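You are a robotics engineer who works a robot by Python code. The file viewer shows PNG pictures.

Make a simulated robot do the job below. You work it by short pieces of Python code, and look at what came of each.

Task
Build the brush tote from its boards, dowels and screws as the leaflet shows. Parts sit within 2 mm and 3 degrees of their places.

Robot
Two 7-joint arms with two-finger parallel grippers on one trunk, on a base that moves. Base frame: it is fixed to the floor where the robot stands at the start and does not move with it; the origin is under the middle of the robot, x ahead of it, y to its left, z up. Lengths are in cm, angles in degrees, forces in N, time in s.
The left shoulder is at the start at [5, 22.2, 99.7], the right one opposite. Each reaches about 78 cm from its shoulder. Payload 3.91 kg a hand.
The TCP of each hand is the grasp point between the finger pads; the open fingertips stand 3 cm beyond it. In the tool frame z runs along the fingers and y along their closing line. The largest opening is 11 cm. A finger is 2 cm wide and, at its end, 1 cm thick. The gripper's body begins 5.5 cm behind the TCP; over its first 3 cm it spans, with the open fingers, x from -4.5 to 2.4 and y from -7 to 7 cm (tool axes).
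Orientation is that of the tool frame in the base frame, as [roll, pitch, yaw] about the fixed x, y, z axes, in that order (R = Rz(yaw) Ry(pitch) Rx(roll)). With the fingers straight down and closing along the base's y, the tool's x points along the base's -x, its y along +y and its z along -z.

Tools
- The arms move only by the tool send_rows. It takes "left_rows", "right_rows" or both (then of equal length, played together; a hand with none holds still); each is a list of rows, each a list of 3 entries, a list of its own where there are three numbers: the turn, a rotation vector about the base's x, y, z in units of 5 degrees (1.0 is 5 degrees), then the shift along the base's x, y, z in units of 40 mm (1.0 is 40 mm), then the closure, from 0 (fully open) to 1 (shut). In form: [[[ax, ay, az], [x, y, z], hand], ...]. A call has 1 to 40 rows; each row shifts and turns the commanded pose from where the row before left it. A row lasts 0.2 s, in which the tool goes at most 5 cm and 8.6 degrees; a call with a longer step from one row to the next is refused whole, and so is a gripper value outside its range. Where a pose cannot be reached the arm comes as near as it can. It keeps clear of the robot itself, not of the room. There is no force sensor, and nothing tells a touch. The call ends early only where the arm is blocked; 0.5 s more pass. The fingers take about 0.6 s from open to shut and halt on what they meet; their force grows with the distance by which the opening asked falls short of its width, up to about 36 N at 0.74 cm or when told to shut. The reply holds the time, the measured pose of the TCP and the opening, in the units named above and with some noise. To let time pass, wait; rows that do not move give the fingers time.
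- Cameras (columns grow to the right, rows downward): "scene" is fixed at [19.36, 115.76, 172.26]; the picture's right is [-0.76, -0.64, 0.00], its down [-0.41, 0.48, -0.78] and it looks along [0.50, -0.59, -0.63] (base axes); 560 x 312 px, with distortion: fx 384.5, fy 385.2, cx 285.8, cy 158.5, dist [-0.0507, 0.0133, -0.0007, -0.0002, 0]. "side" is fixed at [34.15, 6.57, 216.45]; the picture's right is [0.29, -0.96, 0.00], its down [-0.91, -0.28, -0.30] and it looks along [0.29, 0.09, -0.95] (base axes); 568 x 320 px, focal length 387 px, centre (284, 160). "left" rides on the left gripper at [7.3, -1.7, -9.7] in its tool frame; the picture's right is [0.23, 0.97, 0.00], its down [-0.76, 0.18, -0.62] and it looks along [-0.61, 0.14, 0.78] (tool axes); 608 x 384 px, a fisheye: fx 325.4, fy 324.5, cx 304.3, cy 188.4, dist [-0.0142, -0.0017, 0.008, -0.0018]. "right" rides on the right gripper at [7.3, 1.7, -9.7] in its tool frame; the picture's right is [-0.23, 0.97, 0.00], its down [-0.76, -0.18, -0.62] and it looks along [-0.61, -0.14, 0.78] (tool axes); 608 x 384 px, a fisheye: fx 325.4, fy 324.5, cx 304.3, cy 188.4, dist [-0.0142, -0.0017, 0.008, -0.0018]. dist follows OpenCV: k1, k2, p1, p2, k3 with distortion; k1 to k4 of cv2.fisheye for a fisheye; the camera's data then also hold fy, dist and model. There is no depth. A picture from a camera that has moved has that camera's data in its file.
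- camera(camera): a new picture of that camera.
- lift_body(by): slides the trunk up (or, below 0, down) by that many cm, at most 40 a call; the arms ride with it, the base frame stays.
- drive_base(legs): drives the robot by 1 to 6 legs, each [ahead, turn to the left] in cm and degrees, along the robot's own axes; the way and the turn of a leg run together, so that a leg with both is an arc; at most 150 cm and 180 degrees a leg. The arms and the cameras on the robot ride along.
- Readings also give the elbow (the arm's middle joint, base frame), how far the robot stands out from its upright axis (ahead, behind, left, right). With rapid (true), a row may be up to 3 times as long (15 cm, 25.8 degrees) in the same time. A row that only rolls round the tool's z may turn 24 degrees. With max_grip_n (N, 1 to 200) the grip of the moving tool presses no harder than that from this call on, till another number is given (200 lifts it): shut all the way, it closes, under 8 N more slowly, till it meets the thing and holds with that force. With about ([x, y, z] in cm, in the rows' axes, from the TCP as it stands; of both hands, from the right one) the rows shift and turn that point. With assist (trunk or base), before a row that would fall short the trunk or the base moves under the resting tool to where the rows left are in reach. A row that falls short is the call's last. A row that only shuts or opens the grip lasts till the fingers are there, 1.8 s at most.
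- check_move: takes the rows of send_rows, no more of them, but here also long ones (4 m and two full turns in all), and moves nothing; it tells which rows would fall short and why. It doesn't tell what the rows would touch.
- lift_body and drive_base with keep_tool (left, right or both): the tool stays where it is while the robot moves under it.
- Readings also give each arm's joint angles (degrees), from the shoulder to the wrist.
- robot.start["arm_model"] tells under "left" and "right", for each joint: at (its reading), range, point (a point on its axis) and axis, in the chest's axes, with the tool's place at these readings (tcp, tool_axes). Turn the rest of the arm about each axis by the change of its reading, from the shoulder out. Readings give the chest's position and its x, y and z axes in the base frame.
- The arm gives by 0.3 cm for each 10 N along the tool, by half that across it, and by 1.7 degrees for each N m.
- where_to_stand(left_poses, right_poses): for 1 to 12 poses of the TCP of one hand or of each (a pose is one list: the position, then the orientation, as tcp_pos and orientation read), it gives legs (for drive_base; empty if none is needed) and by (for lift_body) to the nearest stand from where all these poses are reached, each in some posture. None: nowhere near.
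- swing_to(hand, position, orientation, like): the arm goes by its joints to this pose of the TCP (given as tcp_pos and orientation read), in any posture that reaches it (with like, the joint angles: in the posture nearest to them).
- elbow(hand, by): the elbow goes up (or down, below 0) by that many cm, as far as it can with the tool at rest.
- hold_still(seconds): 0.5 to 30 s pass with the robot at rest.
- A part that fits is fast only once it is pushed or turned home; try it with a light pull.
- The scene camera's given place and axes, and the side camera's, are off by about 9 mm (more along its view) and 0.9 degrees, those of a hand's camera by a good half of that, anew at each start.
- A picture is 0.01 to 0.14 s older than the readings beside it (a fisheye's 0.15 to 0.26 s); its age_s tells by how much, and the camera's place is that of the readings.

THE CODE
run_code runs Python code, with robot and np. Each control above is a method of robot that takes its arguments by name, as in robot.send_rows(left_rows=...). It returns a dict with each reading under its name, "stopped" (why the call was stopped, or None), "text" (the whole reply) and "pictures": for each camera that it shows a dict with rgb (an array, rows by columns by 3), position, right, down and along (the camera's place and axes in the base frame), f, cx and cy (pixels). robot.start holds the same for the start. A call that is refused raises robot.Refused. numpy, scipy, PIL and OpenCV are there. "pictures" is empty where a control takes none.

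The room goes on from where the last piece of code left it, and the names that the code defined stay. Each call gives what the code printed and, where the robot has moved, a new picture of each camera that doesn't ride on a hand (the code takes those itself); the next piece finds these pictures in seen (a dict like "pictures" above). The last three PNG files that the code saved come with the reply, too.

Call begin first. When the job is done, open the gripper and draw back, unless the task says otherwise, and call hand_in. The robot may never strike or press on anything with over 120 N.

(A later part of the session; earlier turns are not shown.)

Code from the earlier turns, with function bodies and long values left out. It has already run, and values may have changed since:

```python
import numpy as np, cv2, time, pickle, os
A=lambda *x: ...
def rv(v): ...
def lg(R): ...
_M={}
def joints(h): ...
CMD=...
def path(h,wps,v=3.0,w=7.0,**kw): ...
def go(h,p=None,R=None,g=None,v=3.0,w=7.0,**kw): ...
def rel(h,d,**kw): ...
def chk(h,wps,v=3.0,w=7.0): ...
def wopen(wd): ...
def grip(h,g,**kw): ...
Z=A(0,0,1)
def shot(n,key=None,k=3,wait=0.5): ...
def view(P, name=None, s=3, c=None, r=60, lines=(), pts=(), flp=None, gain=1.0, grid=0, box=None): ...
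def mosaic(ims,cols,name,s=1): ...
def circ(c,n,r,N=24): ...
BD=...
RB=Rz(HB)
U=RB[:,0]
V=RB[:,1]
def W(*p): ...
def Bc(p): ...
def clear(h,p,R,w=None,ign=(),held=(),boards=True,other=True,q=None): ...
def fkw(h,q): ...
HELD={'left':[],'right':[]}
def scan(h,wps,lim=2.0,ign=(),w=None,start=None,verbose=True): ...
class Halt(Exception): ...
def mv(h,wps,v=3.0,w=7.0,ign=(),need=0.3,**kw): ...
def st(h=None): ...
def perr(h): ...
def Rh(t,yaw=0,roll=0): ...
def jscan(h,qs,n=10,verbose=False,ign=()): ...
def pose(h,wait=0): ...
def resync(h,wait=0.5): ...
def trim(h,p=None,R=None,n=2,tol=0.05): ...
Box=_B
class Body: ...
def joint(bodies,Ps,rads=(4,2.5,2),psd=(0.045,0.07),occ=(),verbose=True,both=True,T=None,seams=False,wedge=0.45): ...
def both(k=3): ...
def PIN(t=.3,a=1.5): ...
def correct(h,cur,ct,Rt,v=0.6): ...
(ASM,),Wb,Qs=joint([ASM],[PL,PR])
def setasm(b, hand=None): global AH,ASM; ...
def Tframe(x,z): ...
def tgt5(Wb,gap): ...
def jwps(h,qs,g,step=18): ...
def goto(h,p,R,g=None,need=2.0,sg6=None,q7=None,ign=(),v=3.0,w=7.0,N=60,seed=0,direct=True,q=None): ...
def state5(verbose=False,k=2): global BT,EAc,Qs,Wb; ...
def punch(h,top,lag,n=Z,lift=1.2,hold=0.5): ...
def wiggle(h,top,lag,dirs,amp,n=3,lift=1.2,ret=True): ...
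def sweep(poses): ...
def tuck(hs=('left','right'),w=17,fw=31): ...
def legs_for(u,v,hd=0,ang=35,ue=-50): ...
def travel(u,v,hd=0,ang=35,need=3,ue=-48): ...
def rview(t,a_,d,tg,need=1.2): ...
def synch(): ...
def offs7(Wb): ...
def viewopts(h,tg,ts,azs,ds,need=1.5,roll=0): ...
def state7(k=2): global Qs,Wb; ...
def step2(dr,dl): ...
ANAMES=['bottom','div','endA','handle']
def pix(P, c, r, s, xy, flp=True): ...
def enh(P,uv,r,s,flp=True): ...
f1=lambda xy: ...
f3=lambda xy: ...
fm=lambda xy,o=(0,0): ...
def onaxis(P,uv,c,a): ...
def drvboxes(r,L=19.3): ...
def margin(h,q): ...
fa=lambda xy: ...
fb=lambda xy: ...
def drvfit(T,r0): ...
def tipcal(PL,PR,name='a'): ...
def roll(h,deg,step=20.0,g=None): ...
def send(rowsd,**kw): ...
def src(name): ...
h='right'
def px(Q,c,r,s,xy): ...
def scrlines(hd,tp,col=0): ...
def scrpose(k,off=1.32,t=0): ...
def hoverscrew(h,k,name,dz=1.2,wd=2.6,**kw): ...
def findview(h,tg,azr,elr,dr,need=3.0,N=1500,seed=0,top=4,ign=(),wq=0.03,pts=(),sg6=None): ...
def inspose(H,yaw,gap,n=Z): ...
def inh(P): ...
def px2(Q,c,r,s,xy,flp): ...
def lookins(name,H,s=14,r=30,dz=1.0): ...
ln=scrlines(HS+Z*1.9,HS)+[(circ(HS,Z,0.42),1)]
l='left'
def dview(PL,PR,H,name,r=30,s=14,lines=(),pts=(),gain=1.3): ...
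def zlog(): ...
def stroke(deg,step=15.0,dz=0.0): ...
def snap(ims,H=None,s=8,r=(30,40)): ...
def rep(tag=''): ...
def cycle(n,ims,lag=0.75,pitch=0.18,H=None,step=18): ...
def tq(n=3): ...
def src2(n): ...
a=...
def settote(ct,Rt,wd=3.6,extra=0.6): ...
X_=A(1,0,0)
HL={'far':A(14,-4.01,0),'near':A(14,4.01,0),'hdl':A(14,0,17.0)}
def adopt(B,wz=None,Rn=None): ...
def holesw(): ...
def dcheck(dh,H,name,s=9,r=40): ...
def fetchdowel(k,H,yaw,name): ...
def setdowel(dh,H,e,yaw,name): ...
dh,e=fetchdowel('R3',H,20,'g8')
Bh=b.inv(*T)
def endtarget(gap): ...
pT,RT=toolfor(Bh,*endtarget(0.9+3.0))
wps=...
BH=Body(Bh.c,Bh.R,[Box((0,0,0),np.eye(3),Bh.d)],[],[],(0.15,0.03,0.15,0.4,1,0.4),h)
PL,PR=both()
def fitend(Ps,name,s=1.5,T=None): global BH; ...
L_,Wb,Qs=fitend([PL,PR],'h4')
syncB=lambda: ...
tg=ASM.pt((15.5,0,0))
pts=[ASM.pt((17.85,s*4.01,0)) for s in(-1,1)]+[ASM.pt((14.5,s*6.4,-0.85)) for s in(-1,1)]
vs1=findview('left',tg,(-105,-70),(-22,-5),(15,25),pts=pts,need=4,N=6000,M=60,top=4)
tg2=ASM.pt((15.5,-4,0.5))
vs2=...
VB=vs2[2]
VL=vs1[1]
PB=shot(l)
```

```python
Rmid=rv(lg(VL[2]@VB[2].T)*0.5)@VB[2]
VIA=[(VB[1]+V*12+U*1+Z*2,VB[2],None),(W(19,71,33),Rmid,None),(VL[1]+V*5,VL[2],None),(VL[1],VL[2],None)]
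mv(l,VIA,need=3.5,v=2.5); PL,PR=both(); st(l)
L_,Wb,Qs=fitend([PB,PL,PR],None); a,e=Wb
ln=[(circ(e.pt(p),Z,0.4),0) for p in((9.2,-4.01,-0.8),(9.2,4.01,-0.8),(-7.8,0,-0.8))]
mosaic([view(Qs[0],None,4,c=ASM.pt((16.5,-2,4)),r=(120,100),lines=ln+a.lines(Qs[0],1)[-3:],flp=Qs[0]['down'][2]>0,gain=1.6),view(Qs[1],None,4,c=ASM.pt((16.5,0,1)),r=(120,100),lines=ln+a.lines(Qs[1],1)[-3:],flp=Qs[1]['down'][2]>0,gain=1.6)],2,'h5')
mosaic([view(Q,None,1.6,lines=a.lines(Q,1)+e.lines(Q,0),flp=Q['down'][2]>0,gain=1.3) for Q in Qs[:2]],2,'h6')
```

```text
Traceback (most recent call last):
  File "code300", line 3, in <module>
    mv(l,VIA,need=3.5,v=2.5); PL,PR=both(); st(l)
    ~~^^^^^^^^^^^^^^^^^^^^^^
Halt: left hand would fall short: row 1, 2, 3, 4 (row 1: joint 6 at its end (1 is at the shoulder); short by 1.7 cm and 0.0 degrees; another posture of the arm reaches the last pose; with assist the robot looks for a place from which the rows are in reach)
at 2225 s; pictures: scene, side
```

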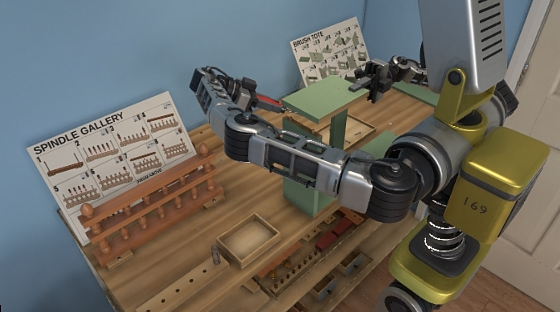

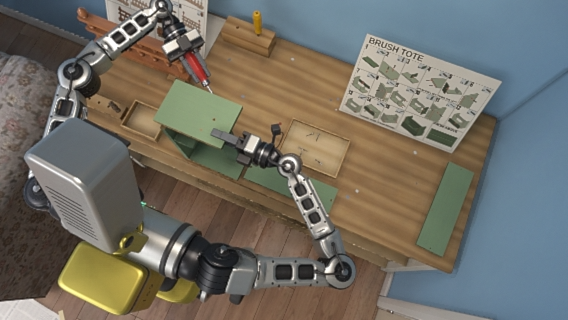

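```python
print(src2('jwps'))
def via(h,q1,need=4,N=150,sd=(15,20,10,20,15,30,10),seed=0,v=2.5):
    rs=np.random.RandomState(seed); q0=joints(h); m=_M[h]; lo,hi=m['rng'][:,0]+8,m['rng'][:,1]-8; hi[1]=92; q1=A(q1)
    C=[np.clip((q0+q1)/2+rs.randn(7)*A(sd),lo,hi) for i in range(N)]; C.sort(key=lambda q:np.abs(q-(q0+q1)/2).sum())
    for qm in C:
        if np.sign(qm[5])!=np.sign(q0[5]) and np.sign(q0[5])==np.sign(q1[5]): continue
        p,R,_=fkw(h,qm)
        if min(list(clear(h,p,R,None,(),HELD[h],q=qm).values())+[99])<need+2: continue
        d=jscan(h,[qm,q1],n=8)
        if d[0]<need: continue
        wps=jwps(h,[qm,q1],None)
        if len(wps)<=38 and 'every row' in chk(h,wps) and scan(h,[x[:2] for x in wps],verbose=False)>=need-0.3:
            print('via',qm.round(0),d); return path(h,wps,v,6)
    raise Halt('no via')
via(l,VL[3],need=3.7); go(l,VL[1],VL[2],v=1); PL,PR=both(); st(l)
L_,Wb,Qs=fitend([PB,PL,PR],None); a,e=Wb
ln=[(circ(e.pt(p),Z,0.4),0) for p in((9.2,-4.01,-0.8),(9.2,4.01,-0.8),(-7.8,0,-0.8))]
mosaic([view(Qs[0],None,4,c=ASM.pt((16.5,-2,4)),r=(120,100),lines=ln+a.lines(Qs[0],1)[-3:],flp=Qs[0]['down'][2]>0,gain=1.6),view(Qs[1],None,4,c=ASM.pt((16.5,0,1)),r=(120,100),lines=ln+a.lines(Qs[1],1)[-3:],flp=Qs[1]['down'][2]>0,gain=1.6)],2,'h5')
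mosaic([view(Q,None,1.6,lines=a.lines(Q,1)+e.lines(Q,0),flp=Q['down'][2]>0,gain=1.3) for Q in Qs[:2]],2,'h6')
```

```text
lib28.py: def jwps(h,qs,g,step=18):
    q0=joints(h); out=[]
    for q in qs:
        n=int(max(1,np.ceil(np.abs(q-q0).max()/step)))
        out+=[fkw(h,q0+(q-q0)*s)[:2]+(g,) for s in np.linspace(0,1,n+1)[1:]]; q0=q
    return out

via [ 88.  44. -97.  27.   8.  84. 120.] (np.float64(4.0), ('held:drvS', 'endB'))
left B [12.68 60.54 34.11] w 2.67 q [ 64.  48. -86.  78.  36.  99. 143.] el [-6. 85. 29.] err [-0.14  0.03  0.22] [-0.1  0.  -0.1]
  body 0 d [-0.    0.    0.01  0.07  0.2  -0.09] sd [0.03 0.02 0.03 0.05 0.06 0.05] n [211, 84, 149]
  body 1 d [ 0.08  0.01  0.1   0.17 -0.06 -0.01] sd [0.02 0.01 0.03 0.04 0.09 0.07] n [117, 163, 54]
  pics [array([ 0.05, -0.01, -0.05, -0.06,  0.04,  0.04]), array([-0.06,  0.11,  0.02,  0.09,  0.02, -0.04]), array([ 0.01, -0.12,  0.02, -0.06, -0.08, -0.06])] score 276
  far hole - dowel top: gap 3.11 du 0.04 dv 0.11
  near hole - dowel top: gap 3.07 du 0.04 dv 0.10
  hdl hole - dowel top: gap 3.05 du 0.06 dv 0.11
at 2232 s; pictures: scene, side, h5.png, h6.png
```

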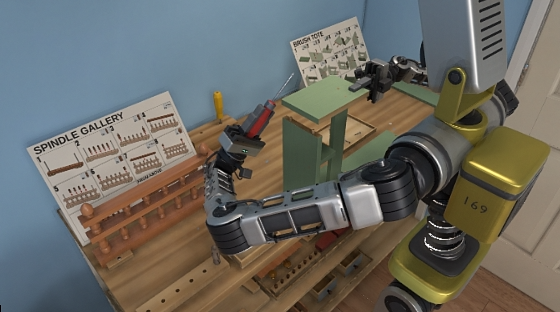

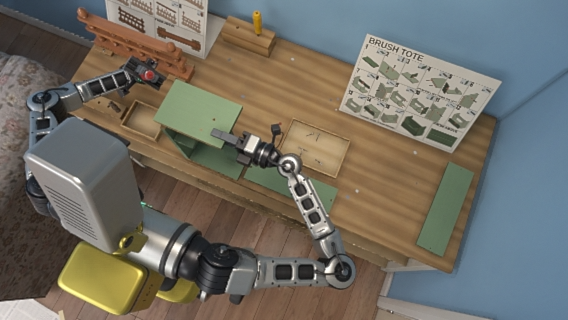

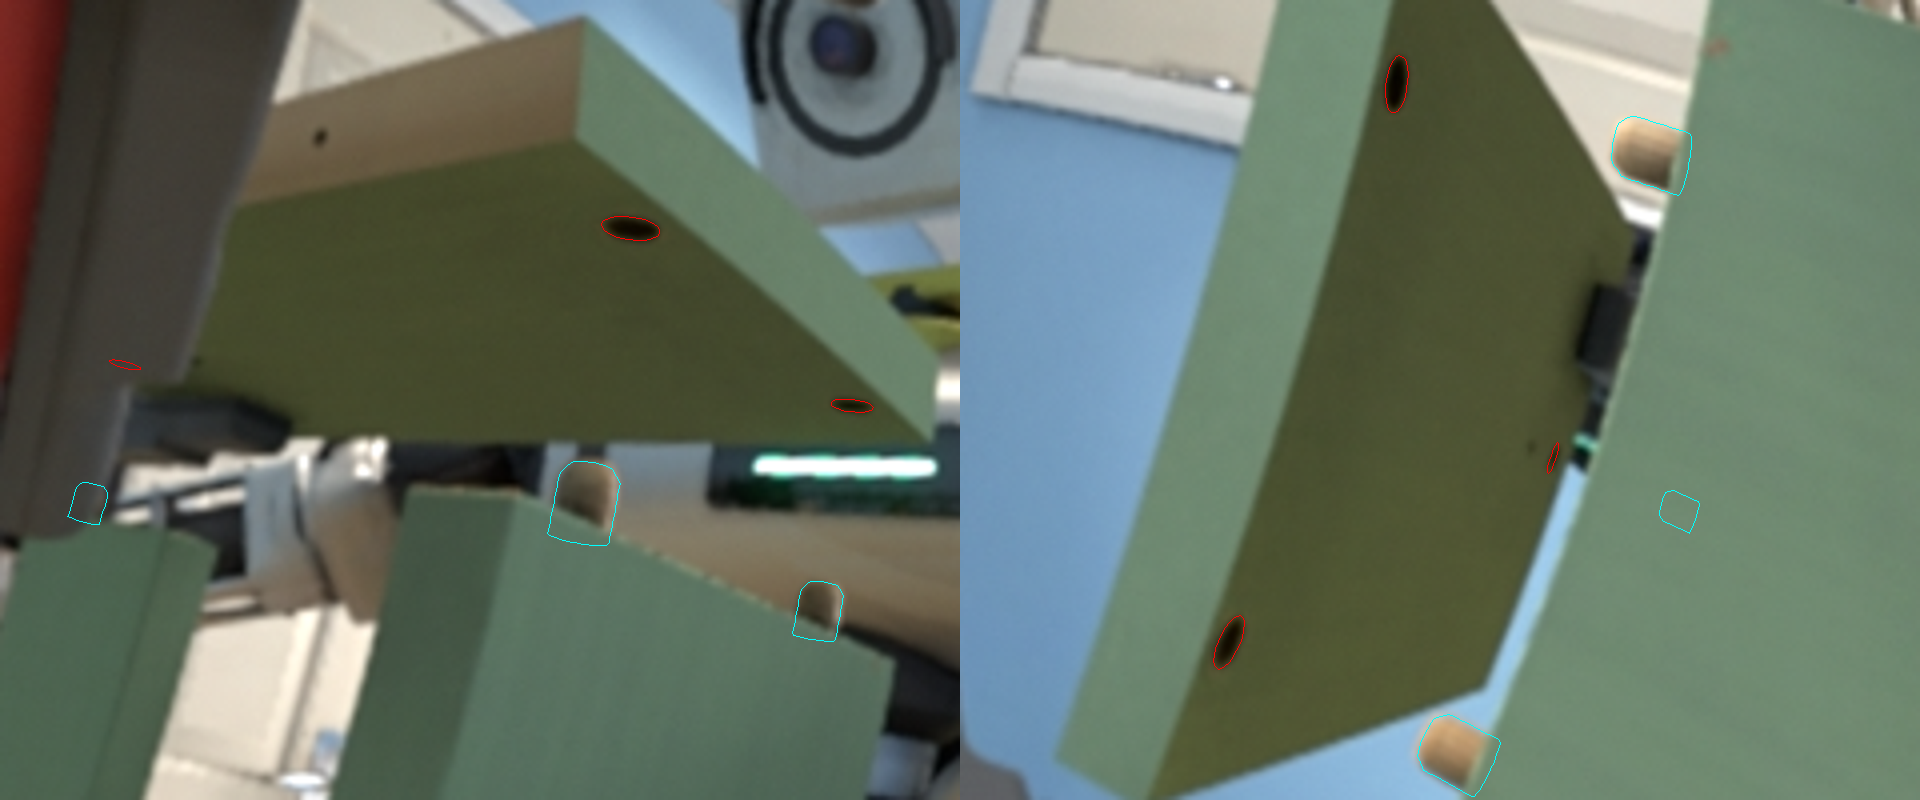

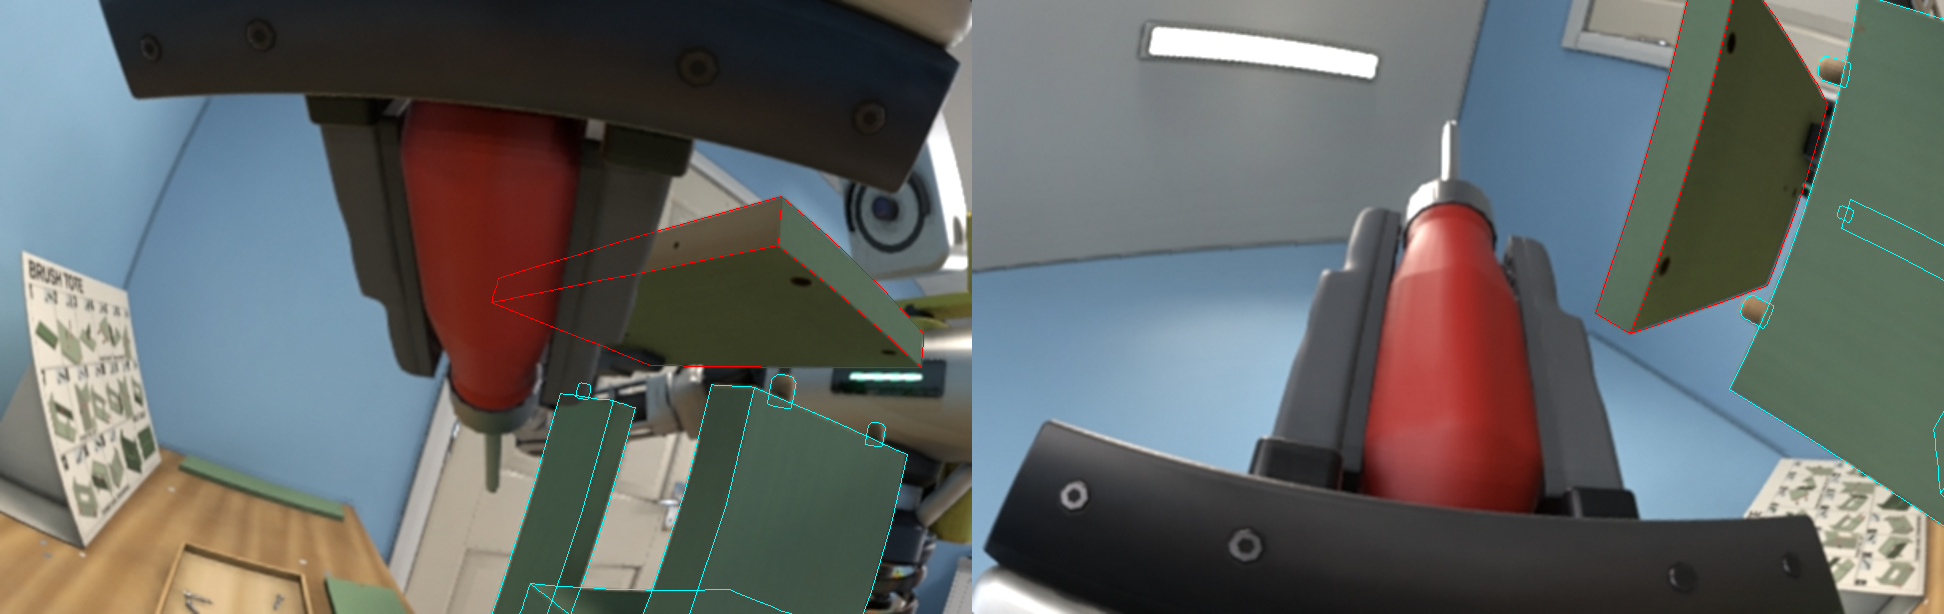

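```python
BH=L_[1]; BH.sd=A(0.03,0.02,0.03,0.1,0.15,0.1)
setasm(Body(Wb[0].c,Wb[0].R,ASM.boxes,ASM.rods,[],PIN(.3,1)))
def toend(Wb,gap,v=0.6):
    a,e=Wb; Rt=np.array([-a.R[:,2],np.cross(a.R[:,0],-a.R[:,2]),a.R[:,0]]).T; correct(h,e,a.pt((14.8+0.9+gap,0,9.2)),Rt,v=v)
toend(Wb,0.45); PL,PR=both(); L_,Wb,Qs=fitend([PL,PR],None)
toend(Wb,0.2); PL,PR=both(); L_,Wb,Qs=fitend([PL,PR],None)
def endshow(Wb,Qs,name):
    a,e=Wb; ln=[(circ(e.pt(p),Z,0.4),0) for p in((9.2,-4.01,-0.8),(9.2,4.01,-0.8),(-7.8,0,-0.8))]
    ims=[view(Qs[0],None,10,c=a.pt(HL[k]+X_*0.9),r=30,lines=ln,flp=False,gain=1.6) for k in('far','near')]+[view(Qs[1],None,10,c=a.pt(HL['hdl']+X_*0.9),r=30,lines=ln,flp=False,gain=1.8)]
    mosaic(ims,3,name)
endshow(Wb,Qs,'h7')
```

```text
body 0 d [-0.01 -0.   -0.02  0.03  0.    0.01] sd [0.04 0.02 0.03 0.06 0.06 0.08] n [88, 154]
  body 1 d [-0.01 -0.   -0.01 -0.    0.03 -0.01] sd [0.02 0.01 0.02 0.04 0.13 0.07] n [93, 49]
  pics [array([-0.05,  0.09, -0.03,  0.09,  0.05, -0.04]), array([ 0.06, -0.08,  0.04, -0.05, -0.06, -0.06])] score 135
  far hole - dowel top: gap 0.53 du -0.01 dv -0.09
  near hole - dowel top: gap 0.49 du -0.01 dv -0.10
  hdl hole - dowel top: gap 0.47 du 0.00 dv -0.09
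  body 0 d [ 0.02 -0.    0.   -0.06 -0.03 -0.01] sd [0.04 0.02 0.03 0.06 0.06 0.08] n [85, 154]
  body 1 d [-0.01  0.01 -0.01 -0.04 -0.01 -0.01] sd [0.02 0.01 0.02 0.05 0.13 0.07] n [90, 49]
  pics [array([-0.04,  0.11, -0.  ,  0.09,  0.05, -0.04]), array([ 0.04, -0.1 ,  0.  , -0.06, -0.04, -0.05])] score 133
  far hole - dowel top: gap 0.12 du 0.02 dv 0.02
  near hole - dowel top: gap 0.11 du 0.02 dv 0.01
  hdl hole - dowel top: gap 0.20 du 0.02 dv 0.01
at 2235 s; pictures: scene, side, h7.png
```

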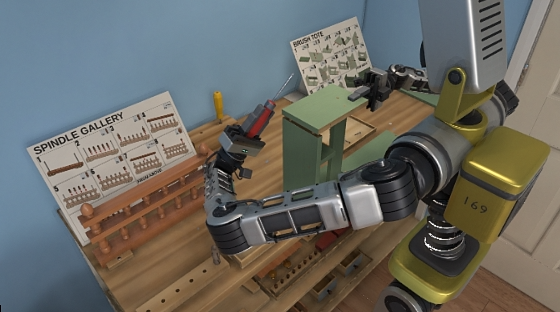

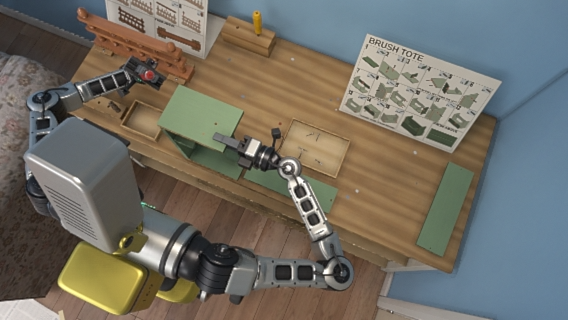

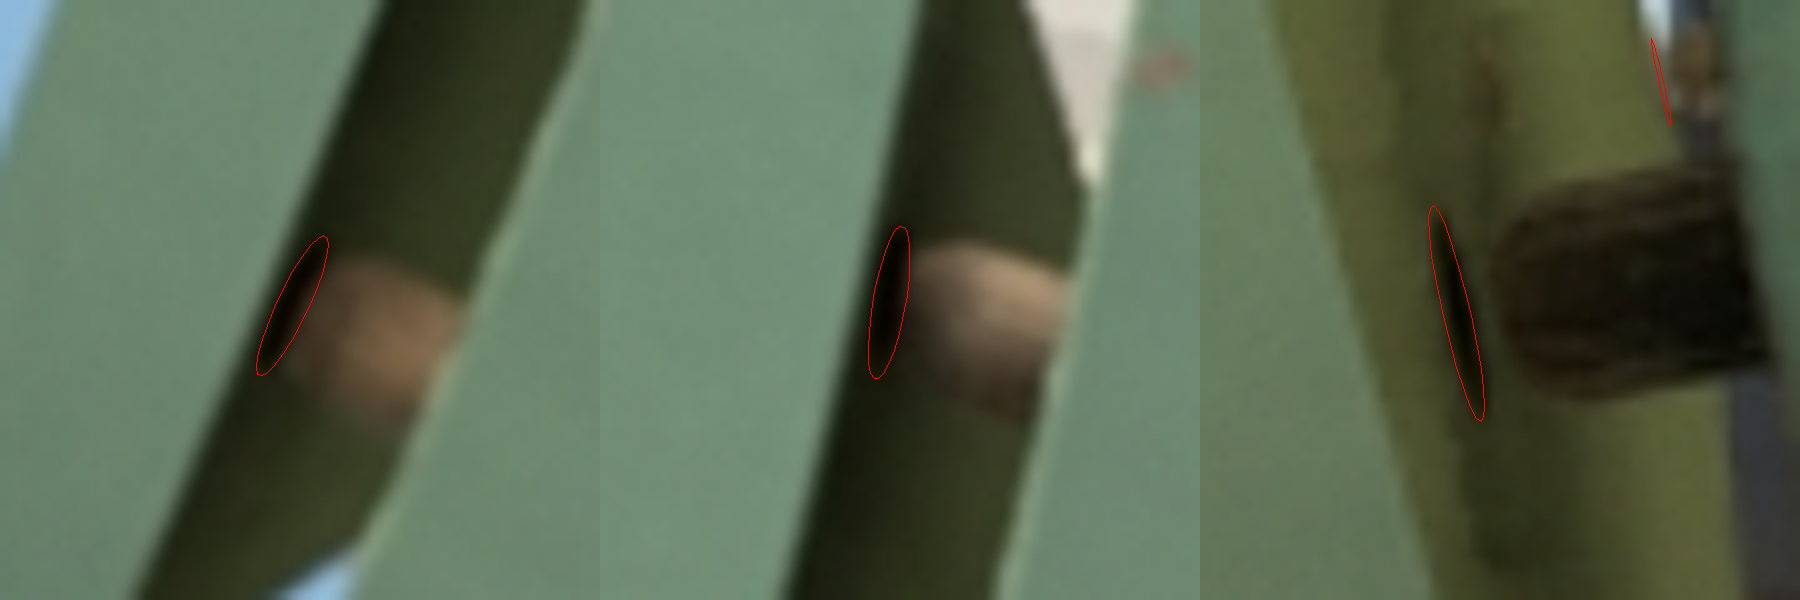

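```python
e0=perr(h)
for i in range(5):
    rel(h,-Z*0.16,v=0.5); T=pose(h,0.5); lag=(perr(h)-e0)@RB; print(i,lag,lg(T[1]@CMD[h][1].T)@RB)
    if lag[2]>0.2: break
BH.sd=A(0.05,0.05,0.05,0.5,0.3,0.5)
PL,PR=both(); L_,Wb,Qs=fitend([PL,PR],None); endshow(Wb,Qs,'h8')
```

```text
0 [0.05 0.02 0.04] [-0.07 -0.39  0.01]
1 [ 0.1  -0.06  0.03] [-0.11 -0.35  0.05]
2 [-0.01 -0.16  0.06] [ 0.1  -0.4   0.09]
3 [ 0.06 -0.11  0.08] [ 0.25 -0.53  0.08]
4 [ 0.1  -0.03  0.21] [ 0.53 -0.61  0.12]
  body 0 d [ 0.07 -0.01  0.03  0.08 -0.11 -0.14] sd [0.04 0.02 0.03 0.08 0.07 0.1 ] n [65, 102]
  body 1 d [ 0.    0.02 -0.07 -0.05 -0.03 -0.09] sd [0.03 0.01 0.03 0.07 0.22 0.1 ] n [76, 35]
  pics [array([-0.01,  0.06,  0.03,  0.05,  0.01, -0.02]), array([-0.  , -0.01, -0.03, -0.06,  0.02,  0.03])] score 97
  far hole - dowel top: gap -0.27 du -0.00 dv 0.07
  near hole - dowel top: gap -0.31 du -0.00 dv 0.02
  hdl hole - dowel top: gap -0.35 du 0.11 dv 0.04
at 2240 s; pictures: scene, side, h8.png
```

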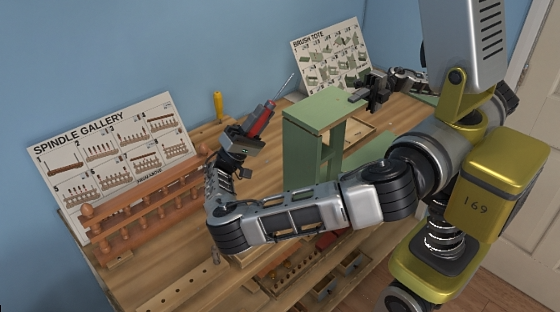

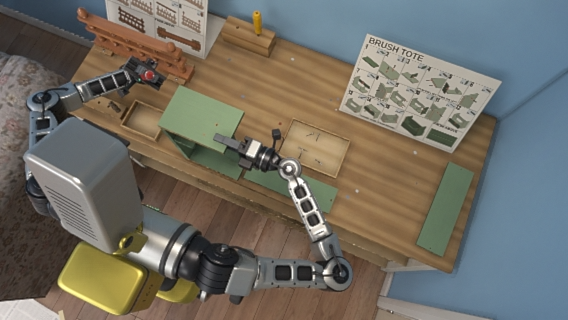

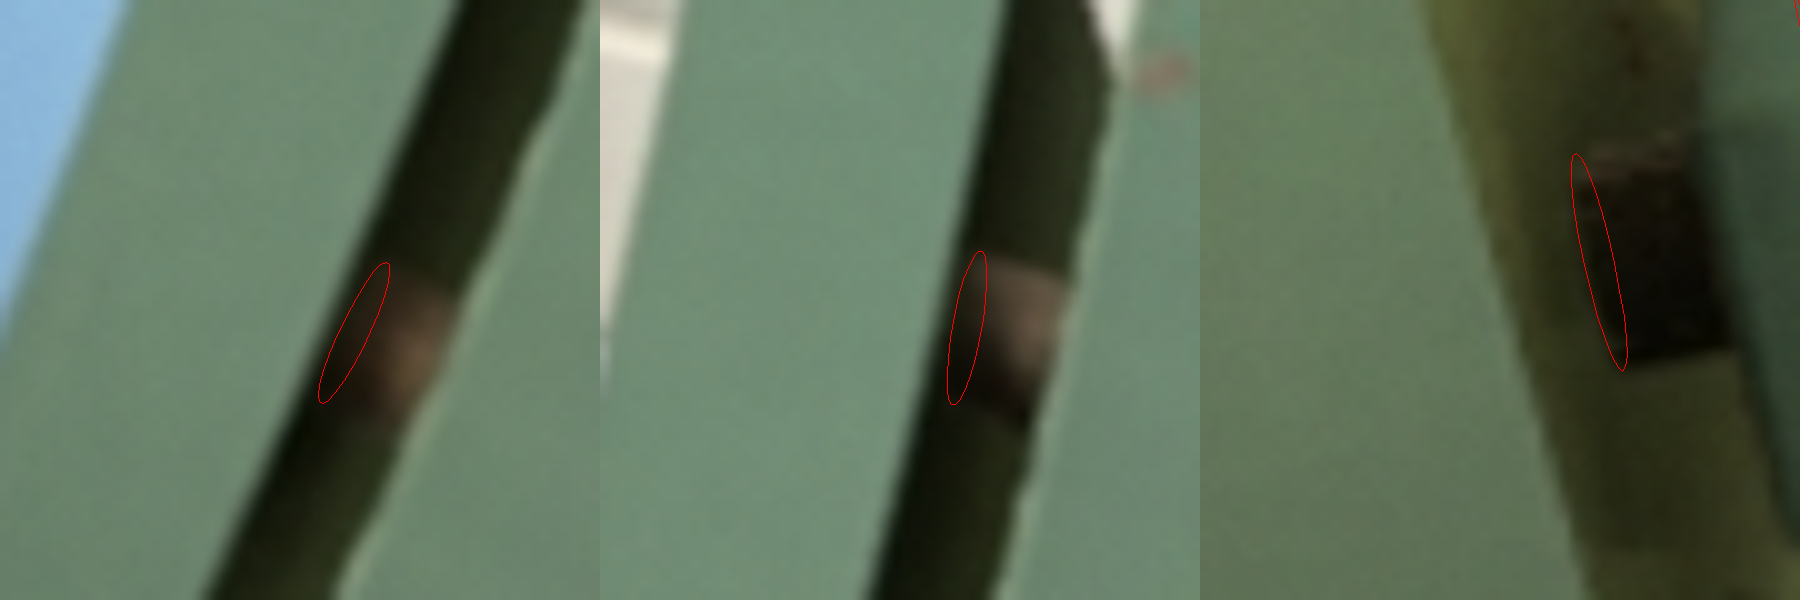

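```python
rel(h,Z*0.2,v=0.5); grip(h,wopen(2.0)); grip(h,wopen(3.2)); HELD[h]=[]; BD['endB']=Wb[1].wb()[0]
setasm(Body(Wb[0].c,Wb[0].R,ASM.boxes,ASM.rods,[],PIN(.3,1)))
mv(h,[(CMD[h][0]-V*7,CMD[h][1],None)],v=1.5); st(h)
Rv=Rh(0,-20); pv=ASM.pt((16.2,0,12))+Z*8
goto(h,pv,Rv,g=1.0,sg6=1,need=2.0); st(h)
P=shot(h); view(P,'h9',s=2,flp=True,lines=BD['endB'].lines(P))
```

```text
near: fing/endB 0.7@0, fing/handle 1.5@0
right B [ 4.06 26.3  30.91] w 3.18 q [ 23.  72. -29. 119. -20.  53.   5.] el [-21.  -8.  30.] err [ 0.12 -0.05  0.09] [-0.  -0.3 -0. ]
right B [ 7.32 39.37 39.86] w 0.01 q [118.  18. -84.  91. -63. 102. -83.] el [-0. 13. 52.] err [-0.   -0.04  0.05] [0.1 0.4 0.2]
at 2250 s; pictures: scene, side, h9.png
```

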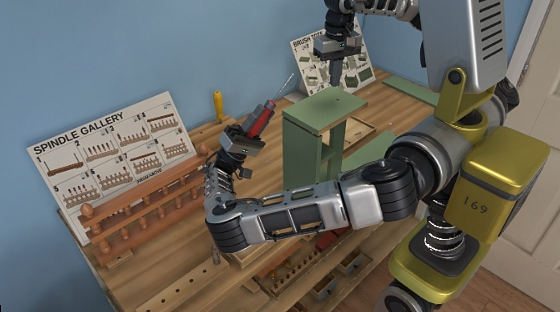

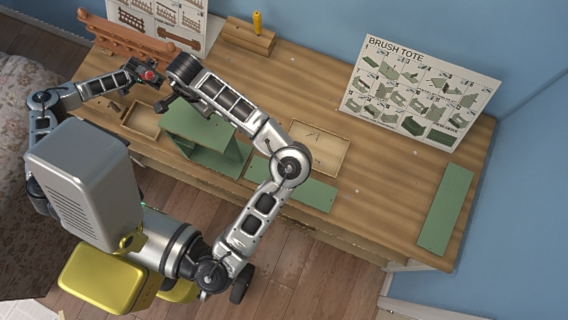

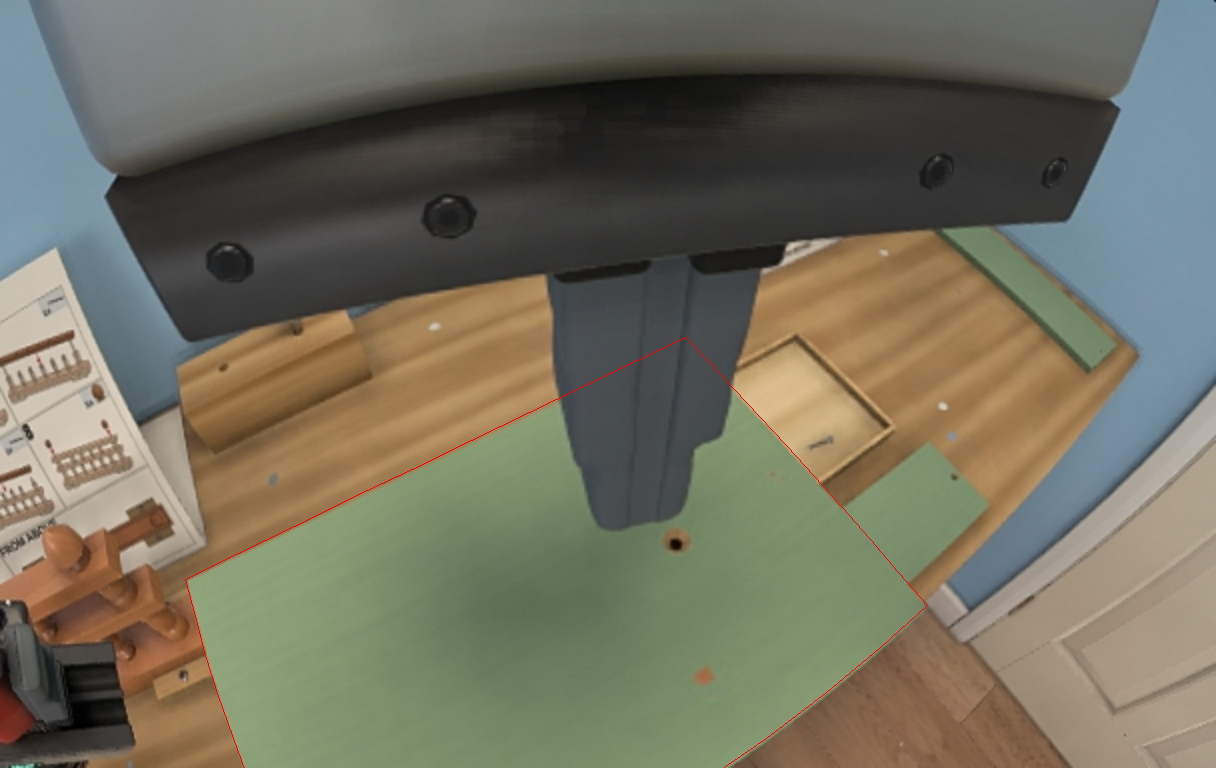

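```python
keep=CMD[h]; CMD[h]=(ASM.pt((16,0,1))+Z*3,Rh(0,20))
tg=ASM.pt((14.25,0,-0.9)); vs=findview('left',tg,(-135,-100),(-1.5,1.5),(17,26),pts=[ASM.pt((14.25,s*6.4,-0.9)) for s in(-1,1)],need=6.5,N=6000,M=40,top=4)
CMD[h]=keep
VS=vs[0]
try: goto(l,VS[1],VS[2],need=3.7,v=2.5,q=None)
except Halt as ex: print(ex); via(l,VS[3],need=3.7); go(l,VS[1],VS[2],v=1)
st(l); P=shot(l); view(P,'i1',s=5,c=tg,r=(170,100),flp=P['down'][2]>0,gain=1.3)
```

```text
cost 29.8 [ 4.4 68.2 31.4] z [-0.51 -0.72 -0.47] q [ 80.  69. -74.  92. -31. 104.  42.] az,el,d [-107.    1.   23.] cl 6.5
  cost 30.3 [ 8.7 66.9 29.3] z [-0.55 -0.48 -0.69] q [ 107.   55. -107.   83.  -36.  104.   37.] az,el,d [-121.    1.   23.] cl 7.0
  cost 30.5 [ 7.8 67.4 27.8] z [-0.42 -0.53 -0.74] q [ 90.  63. -83.  92. -47. 101.  48.] az,el,d [-115.   -1.   23.] cl 7.4
  cost 31.1 [11.6 66.1 28. ] z [-0.54 -0.39 -0.75] q [ 113.   45. -121.   76.  -34.  102.   24.] az,el,d [-131.   -0.   23.] cl 6.7
left B [ 4.28 68.17 31.58] w 2.67 q [ 73.  68. -63.  92. -33. 106.  44.] el [-13.  91.  35.] err [-0.09 -0.02  0.16] [ 0.  -0.2 -0.1]
at 2255 s; pictures: scene, side, i1.png
```

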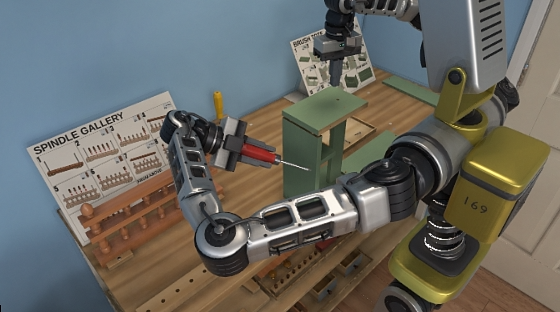

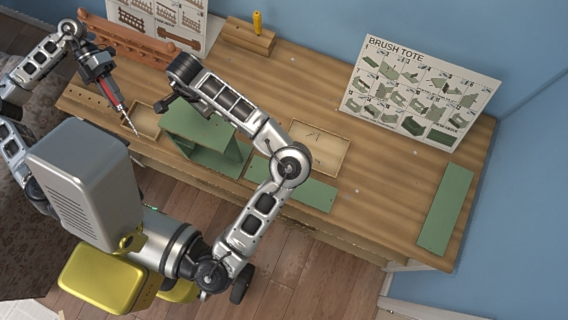

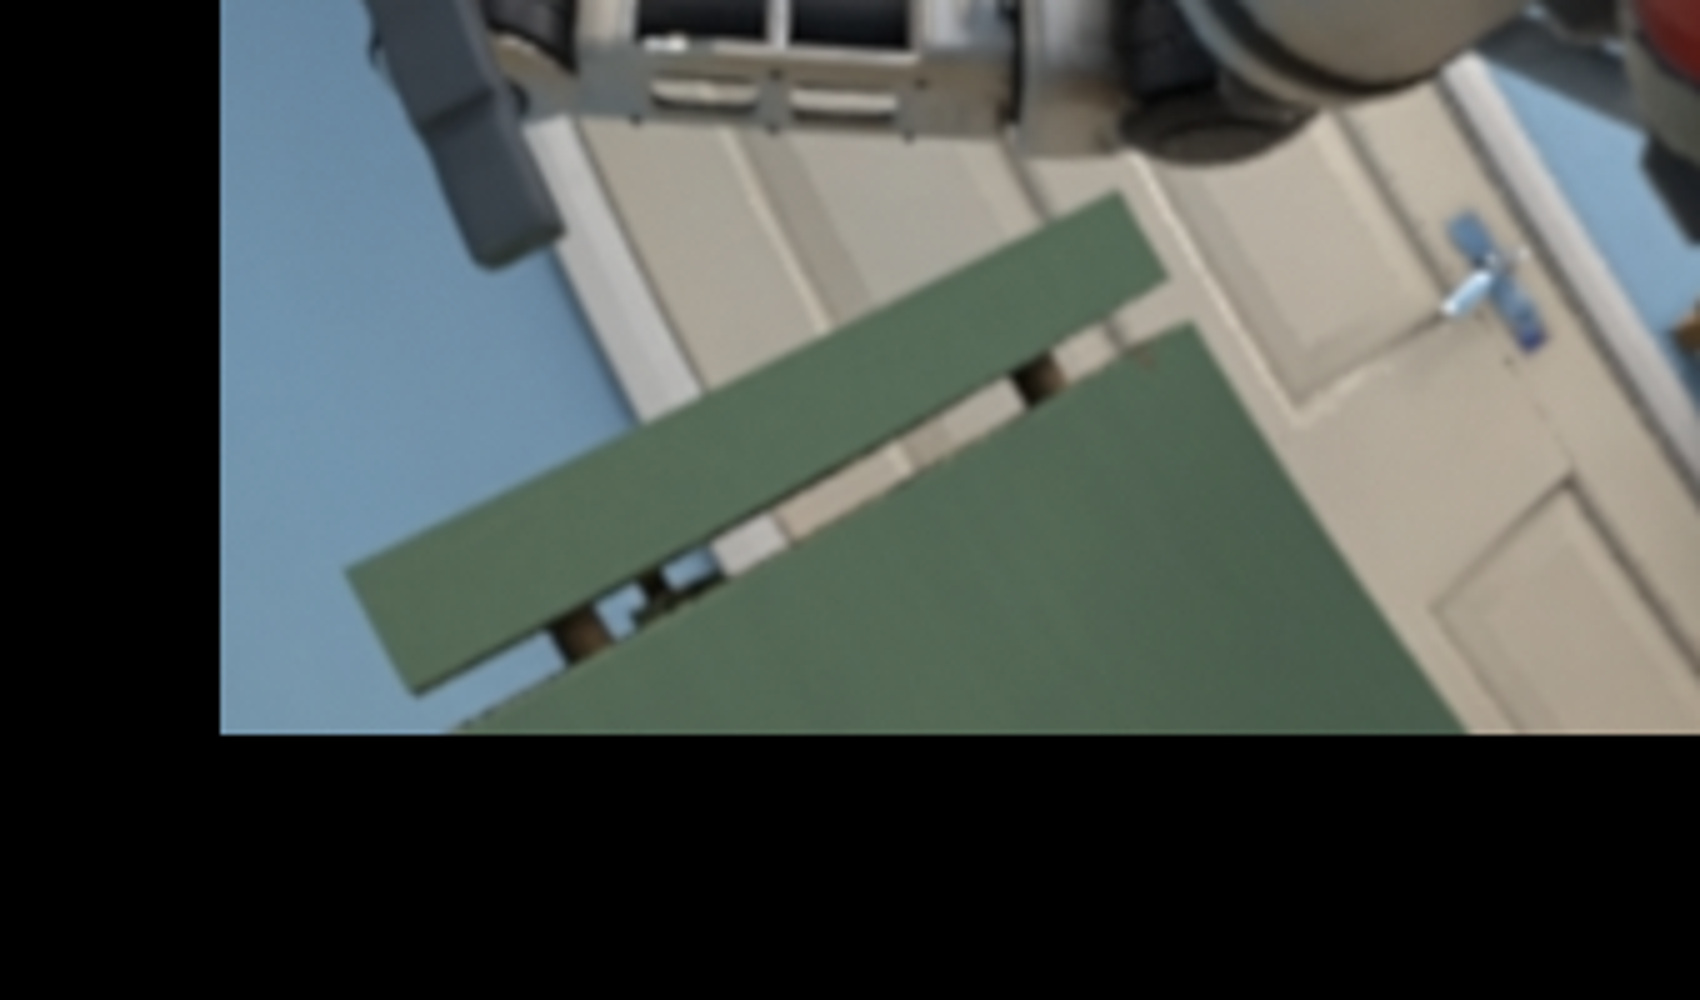

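```python
ims=[]
def seam(ims,s=4):
    P=shot(l,k=2); ims.append(view(P,None,s,c=ASM.pt((14.6,0,-0.9)),r=(100,70),flp=P['down'][2]>0,gain=1.3))
def pressat(y,z,lag,yaw=10):
    top=ASM.pt((15.6,y,z)); R=Rh(0,yaw); mv(h,[(top+Z*5.2,R,1.0)],need=0.5,v=2); resync(h)
    d=punch(h,top,lag,lift=1.8); print('press y %.0f z %.1f lag %.1f: surface at %.2f side %s'%(y,z,lag,-d,punch.side)); return -d
pressat(0,5.5,1.4); seam(ims)
pressat(0,2.0,1.5); pressat(0,15.8,0.9); seam(ims)
pressat(0,1.5,2.2); pressat(0,15.8,1.6); seam(ims)
mosaic(ims,2,'i2')
```

```text
near: fing/endB 1.7@0
press y 0 z 5.5 lag 1.4: surface at 0.30 side [-0.13 -0.01]
  near: fing/endB 1.5@0
press y 0 z 2.0 lag 1.5: surface at 0.23 side [-0.02 -0.01]
  near: fing/endB 1.3@0
press y 0 z 15.8 lag 0.9: surface at 0.13 side [ 0.08 -0.08]
  near: fing/endB 1.3@0
press y 0 z 1.5 lag 2.2: surface at 0.09 side [0.07 0.02]
  near: fing/endB 1.3@0
press y 0 z 15.8 lag 1.6: surface at 0.14 side [-0.09 -0.07]
at 2286 s; pictures: scene, side, i2.png
```

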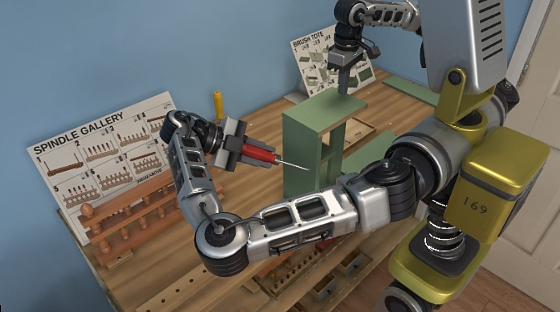

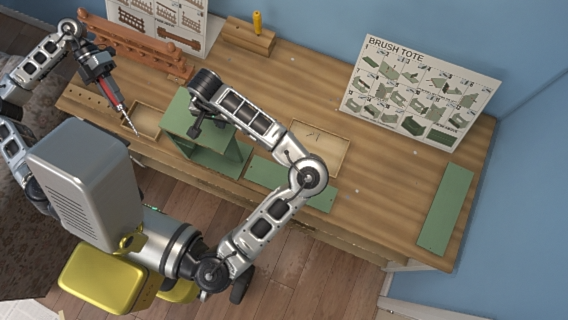

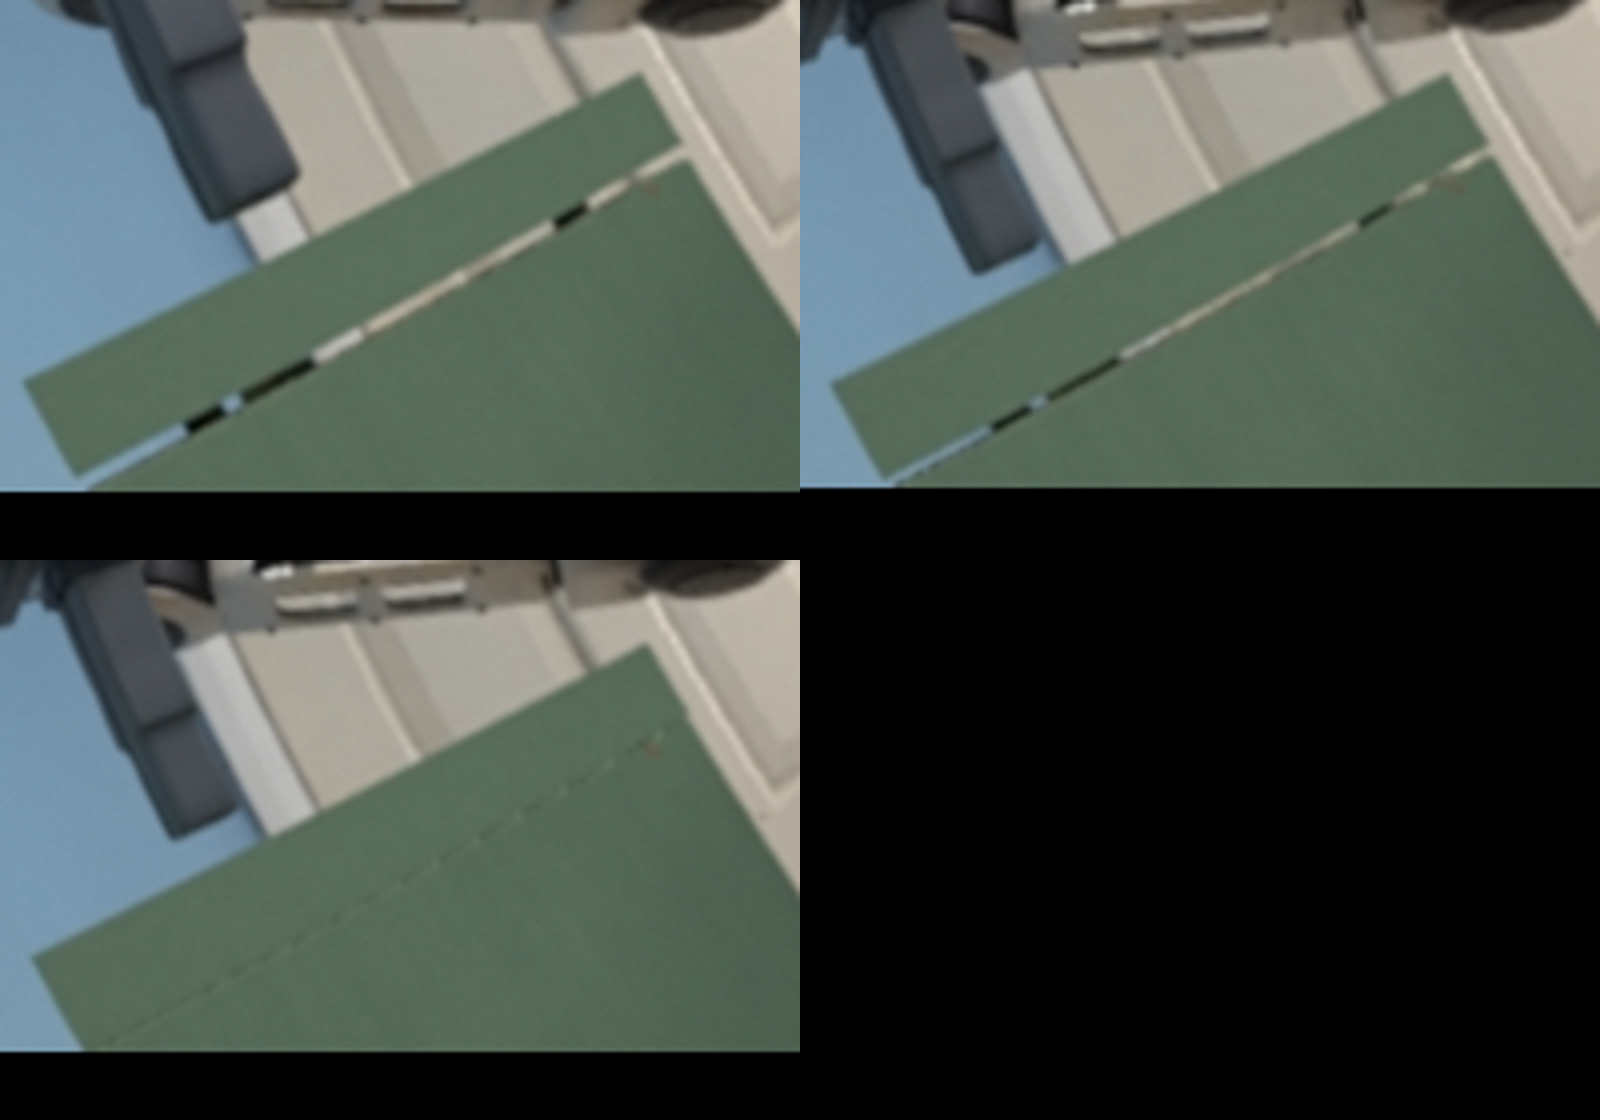

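```python
ims=[]
pressat(-3.5,1.0,2.4); pressat(3.5,1.0,2.4); seam(ims,s=8); pressat(0,16.2,2.3)
mosaic(ims,1,'i3')
rel(h,Z*3,v=1.5)
ANAMES=ANAMES+['endB'] if 'endB' not in ANAMES else ANAMES
print(ASM.boxes)
boxes=list(ASM.boxes)+[Box((14.8,0,9.2),np.eye(3),(1.6,13,20))]
setasm(Body(ASM.c,ASM.R,boxes,[],[(A(15.6,0,14.0),X_,0.42)],PIN(.3,1)))
mv(h,[(W(5,38,40),Rh(10,20,0),wopen(10))]); P=shot(h)
L_,Wb,Qs=joint([ASM],[P,shot(l,wait=0)]); view(Qs[0],'i4',s=2,flp=True,lines=Wb[0].lines(Qs[0])); print(Bc(Wb[0].c),lg(Wb[0].R@Tframe(Z,-V).T))
```

```text
near: fing/endB 1.3@0
press y -4 z 1.0 lag 2.4: surface at 0.12 side [-0.06  0.06]
  near: fing/endB 1.4@0
press y 4 z 1.0 lag 2.4: surface at -0.01 side [-0.12 -0.08]
  near: fing/endB 1.3@0
press y 0 z 16.2 lag 2.3: surface at 0.10 side [ 0.01 -0.05]
[Box(c=[0. 0. 0.], rv=[0. 0. 0.], d=[28.  13.   1.6]), Box(c=[4.8  0.   3.98], rv=[0. 0. 0.], d=[ 1.6  12.6   6.35]), Box(c=[-14.8   0.    9.2], rv=[0. 0. 0.], d=[ 1.6 13.  20. ]), Box(c=[ 0.   0.  15.5], rv=[0. 0. 0.], d=[28.   1.6  5.5])]
  body 0 d [ 0.09 -0.01  0.06 -0.03 -0.2   0.22] sd [0.04 0.02 0.03 0.09 0.09 0.08] n [209, 54]
  pics [array([ 0.01,  0.04, -0.02,  0.04, -0.02, -0.04]), array([-0.01,  0.03,  0.02,  0.  ,  0.03, -0.01])] score 113
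[ 7.54 51.45 15.71] [ 0.13 -0.1  -0.54]
at 2308 s; pictures: scene, side, i3.png, i4.png
```

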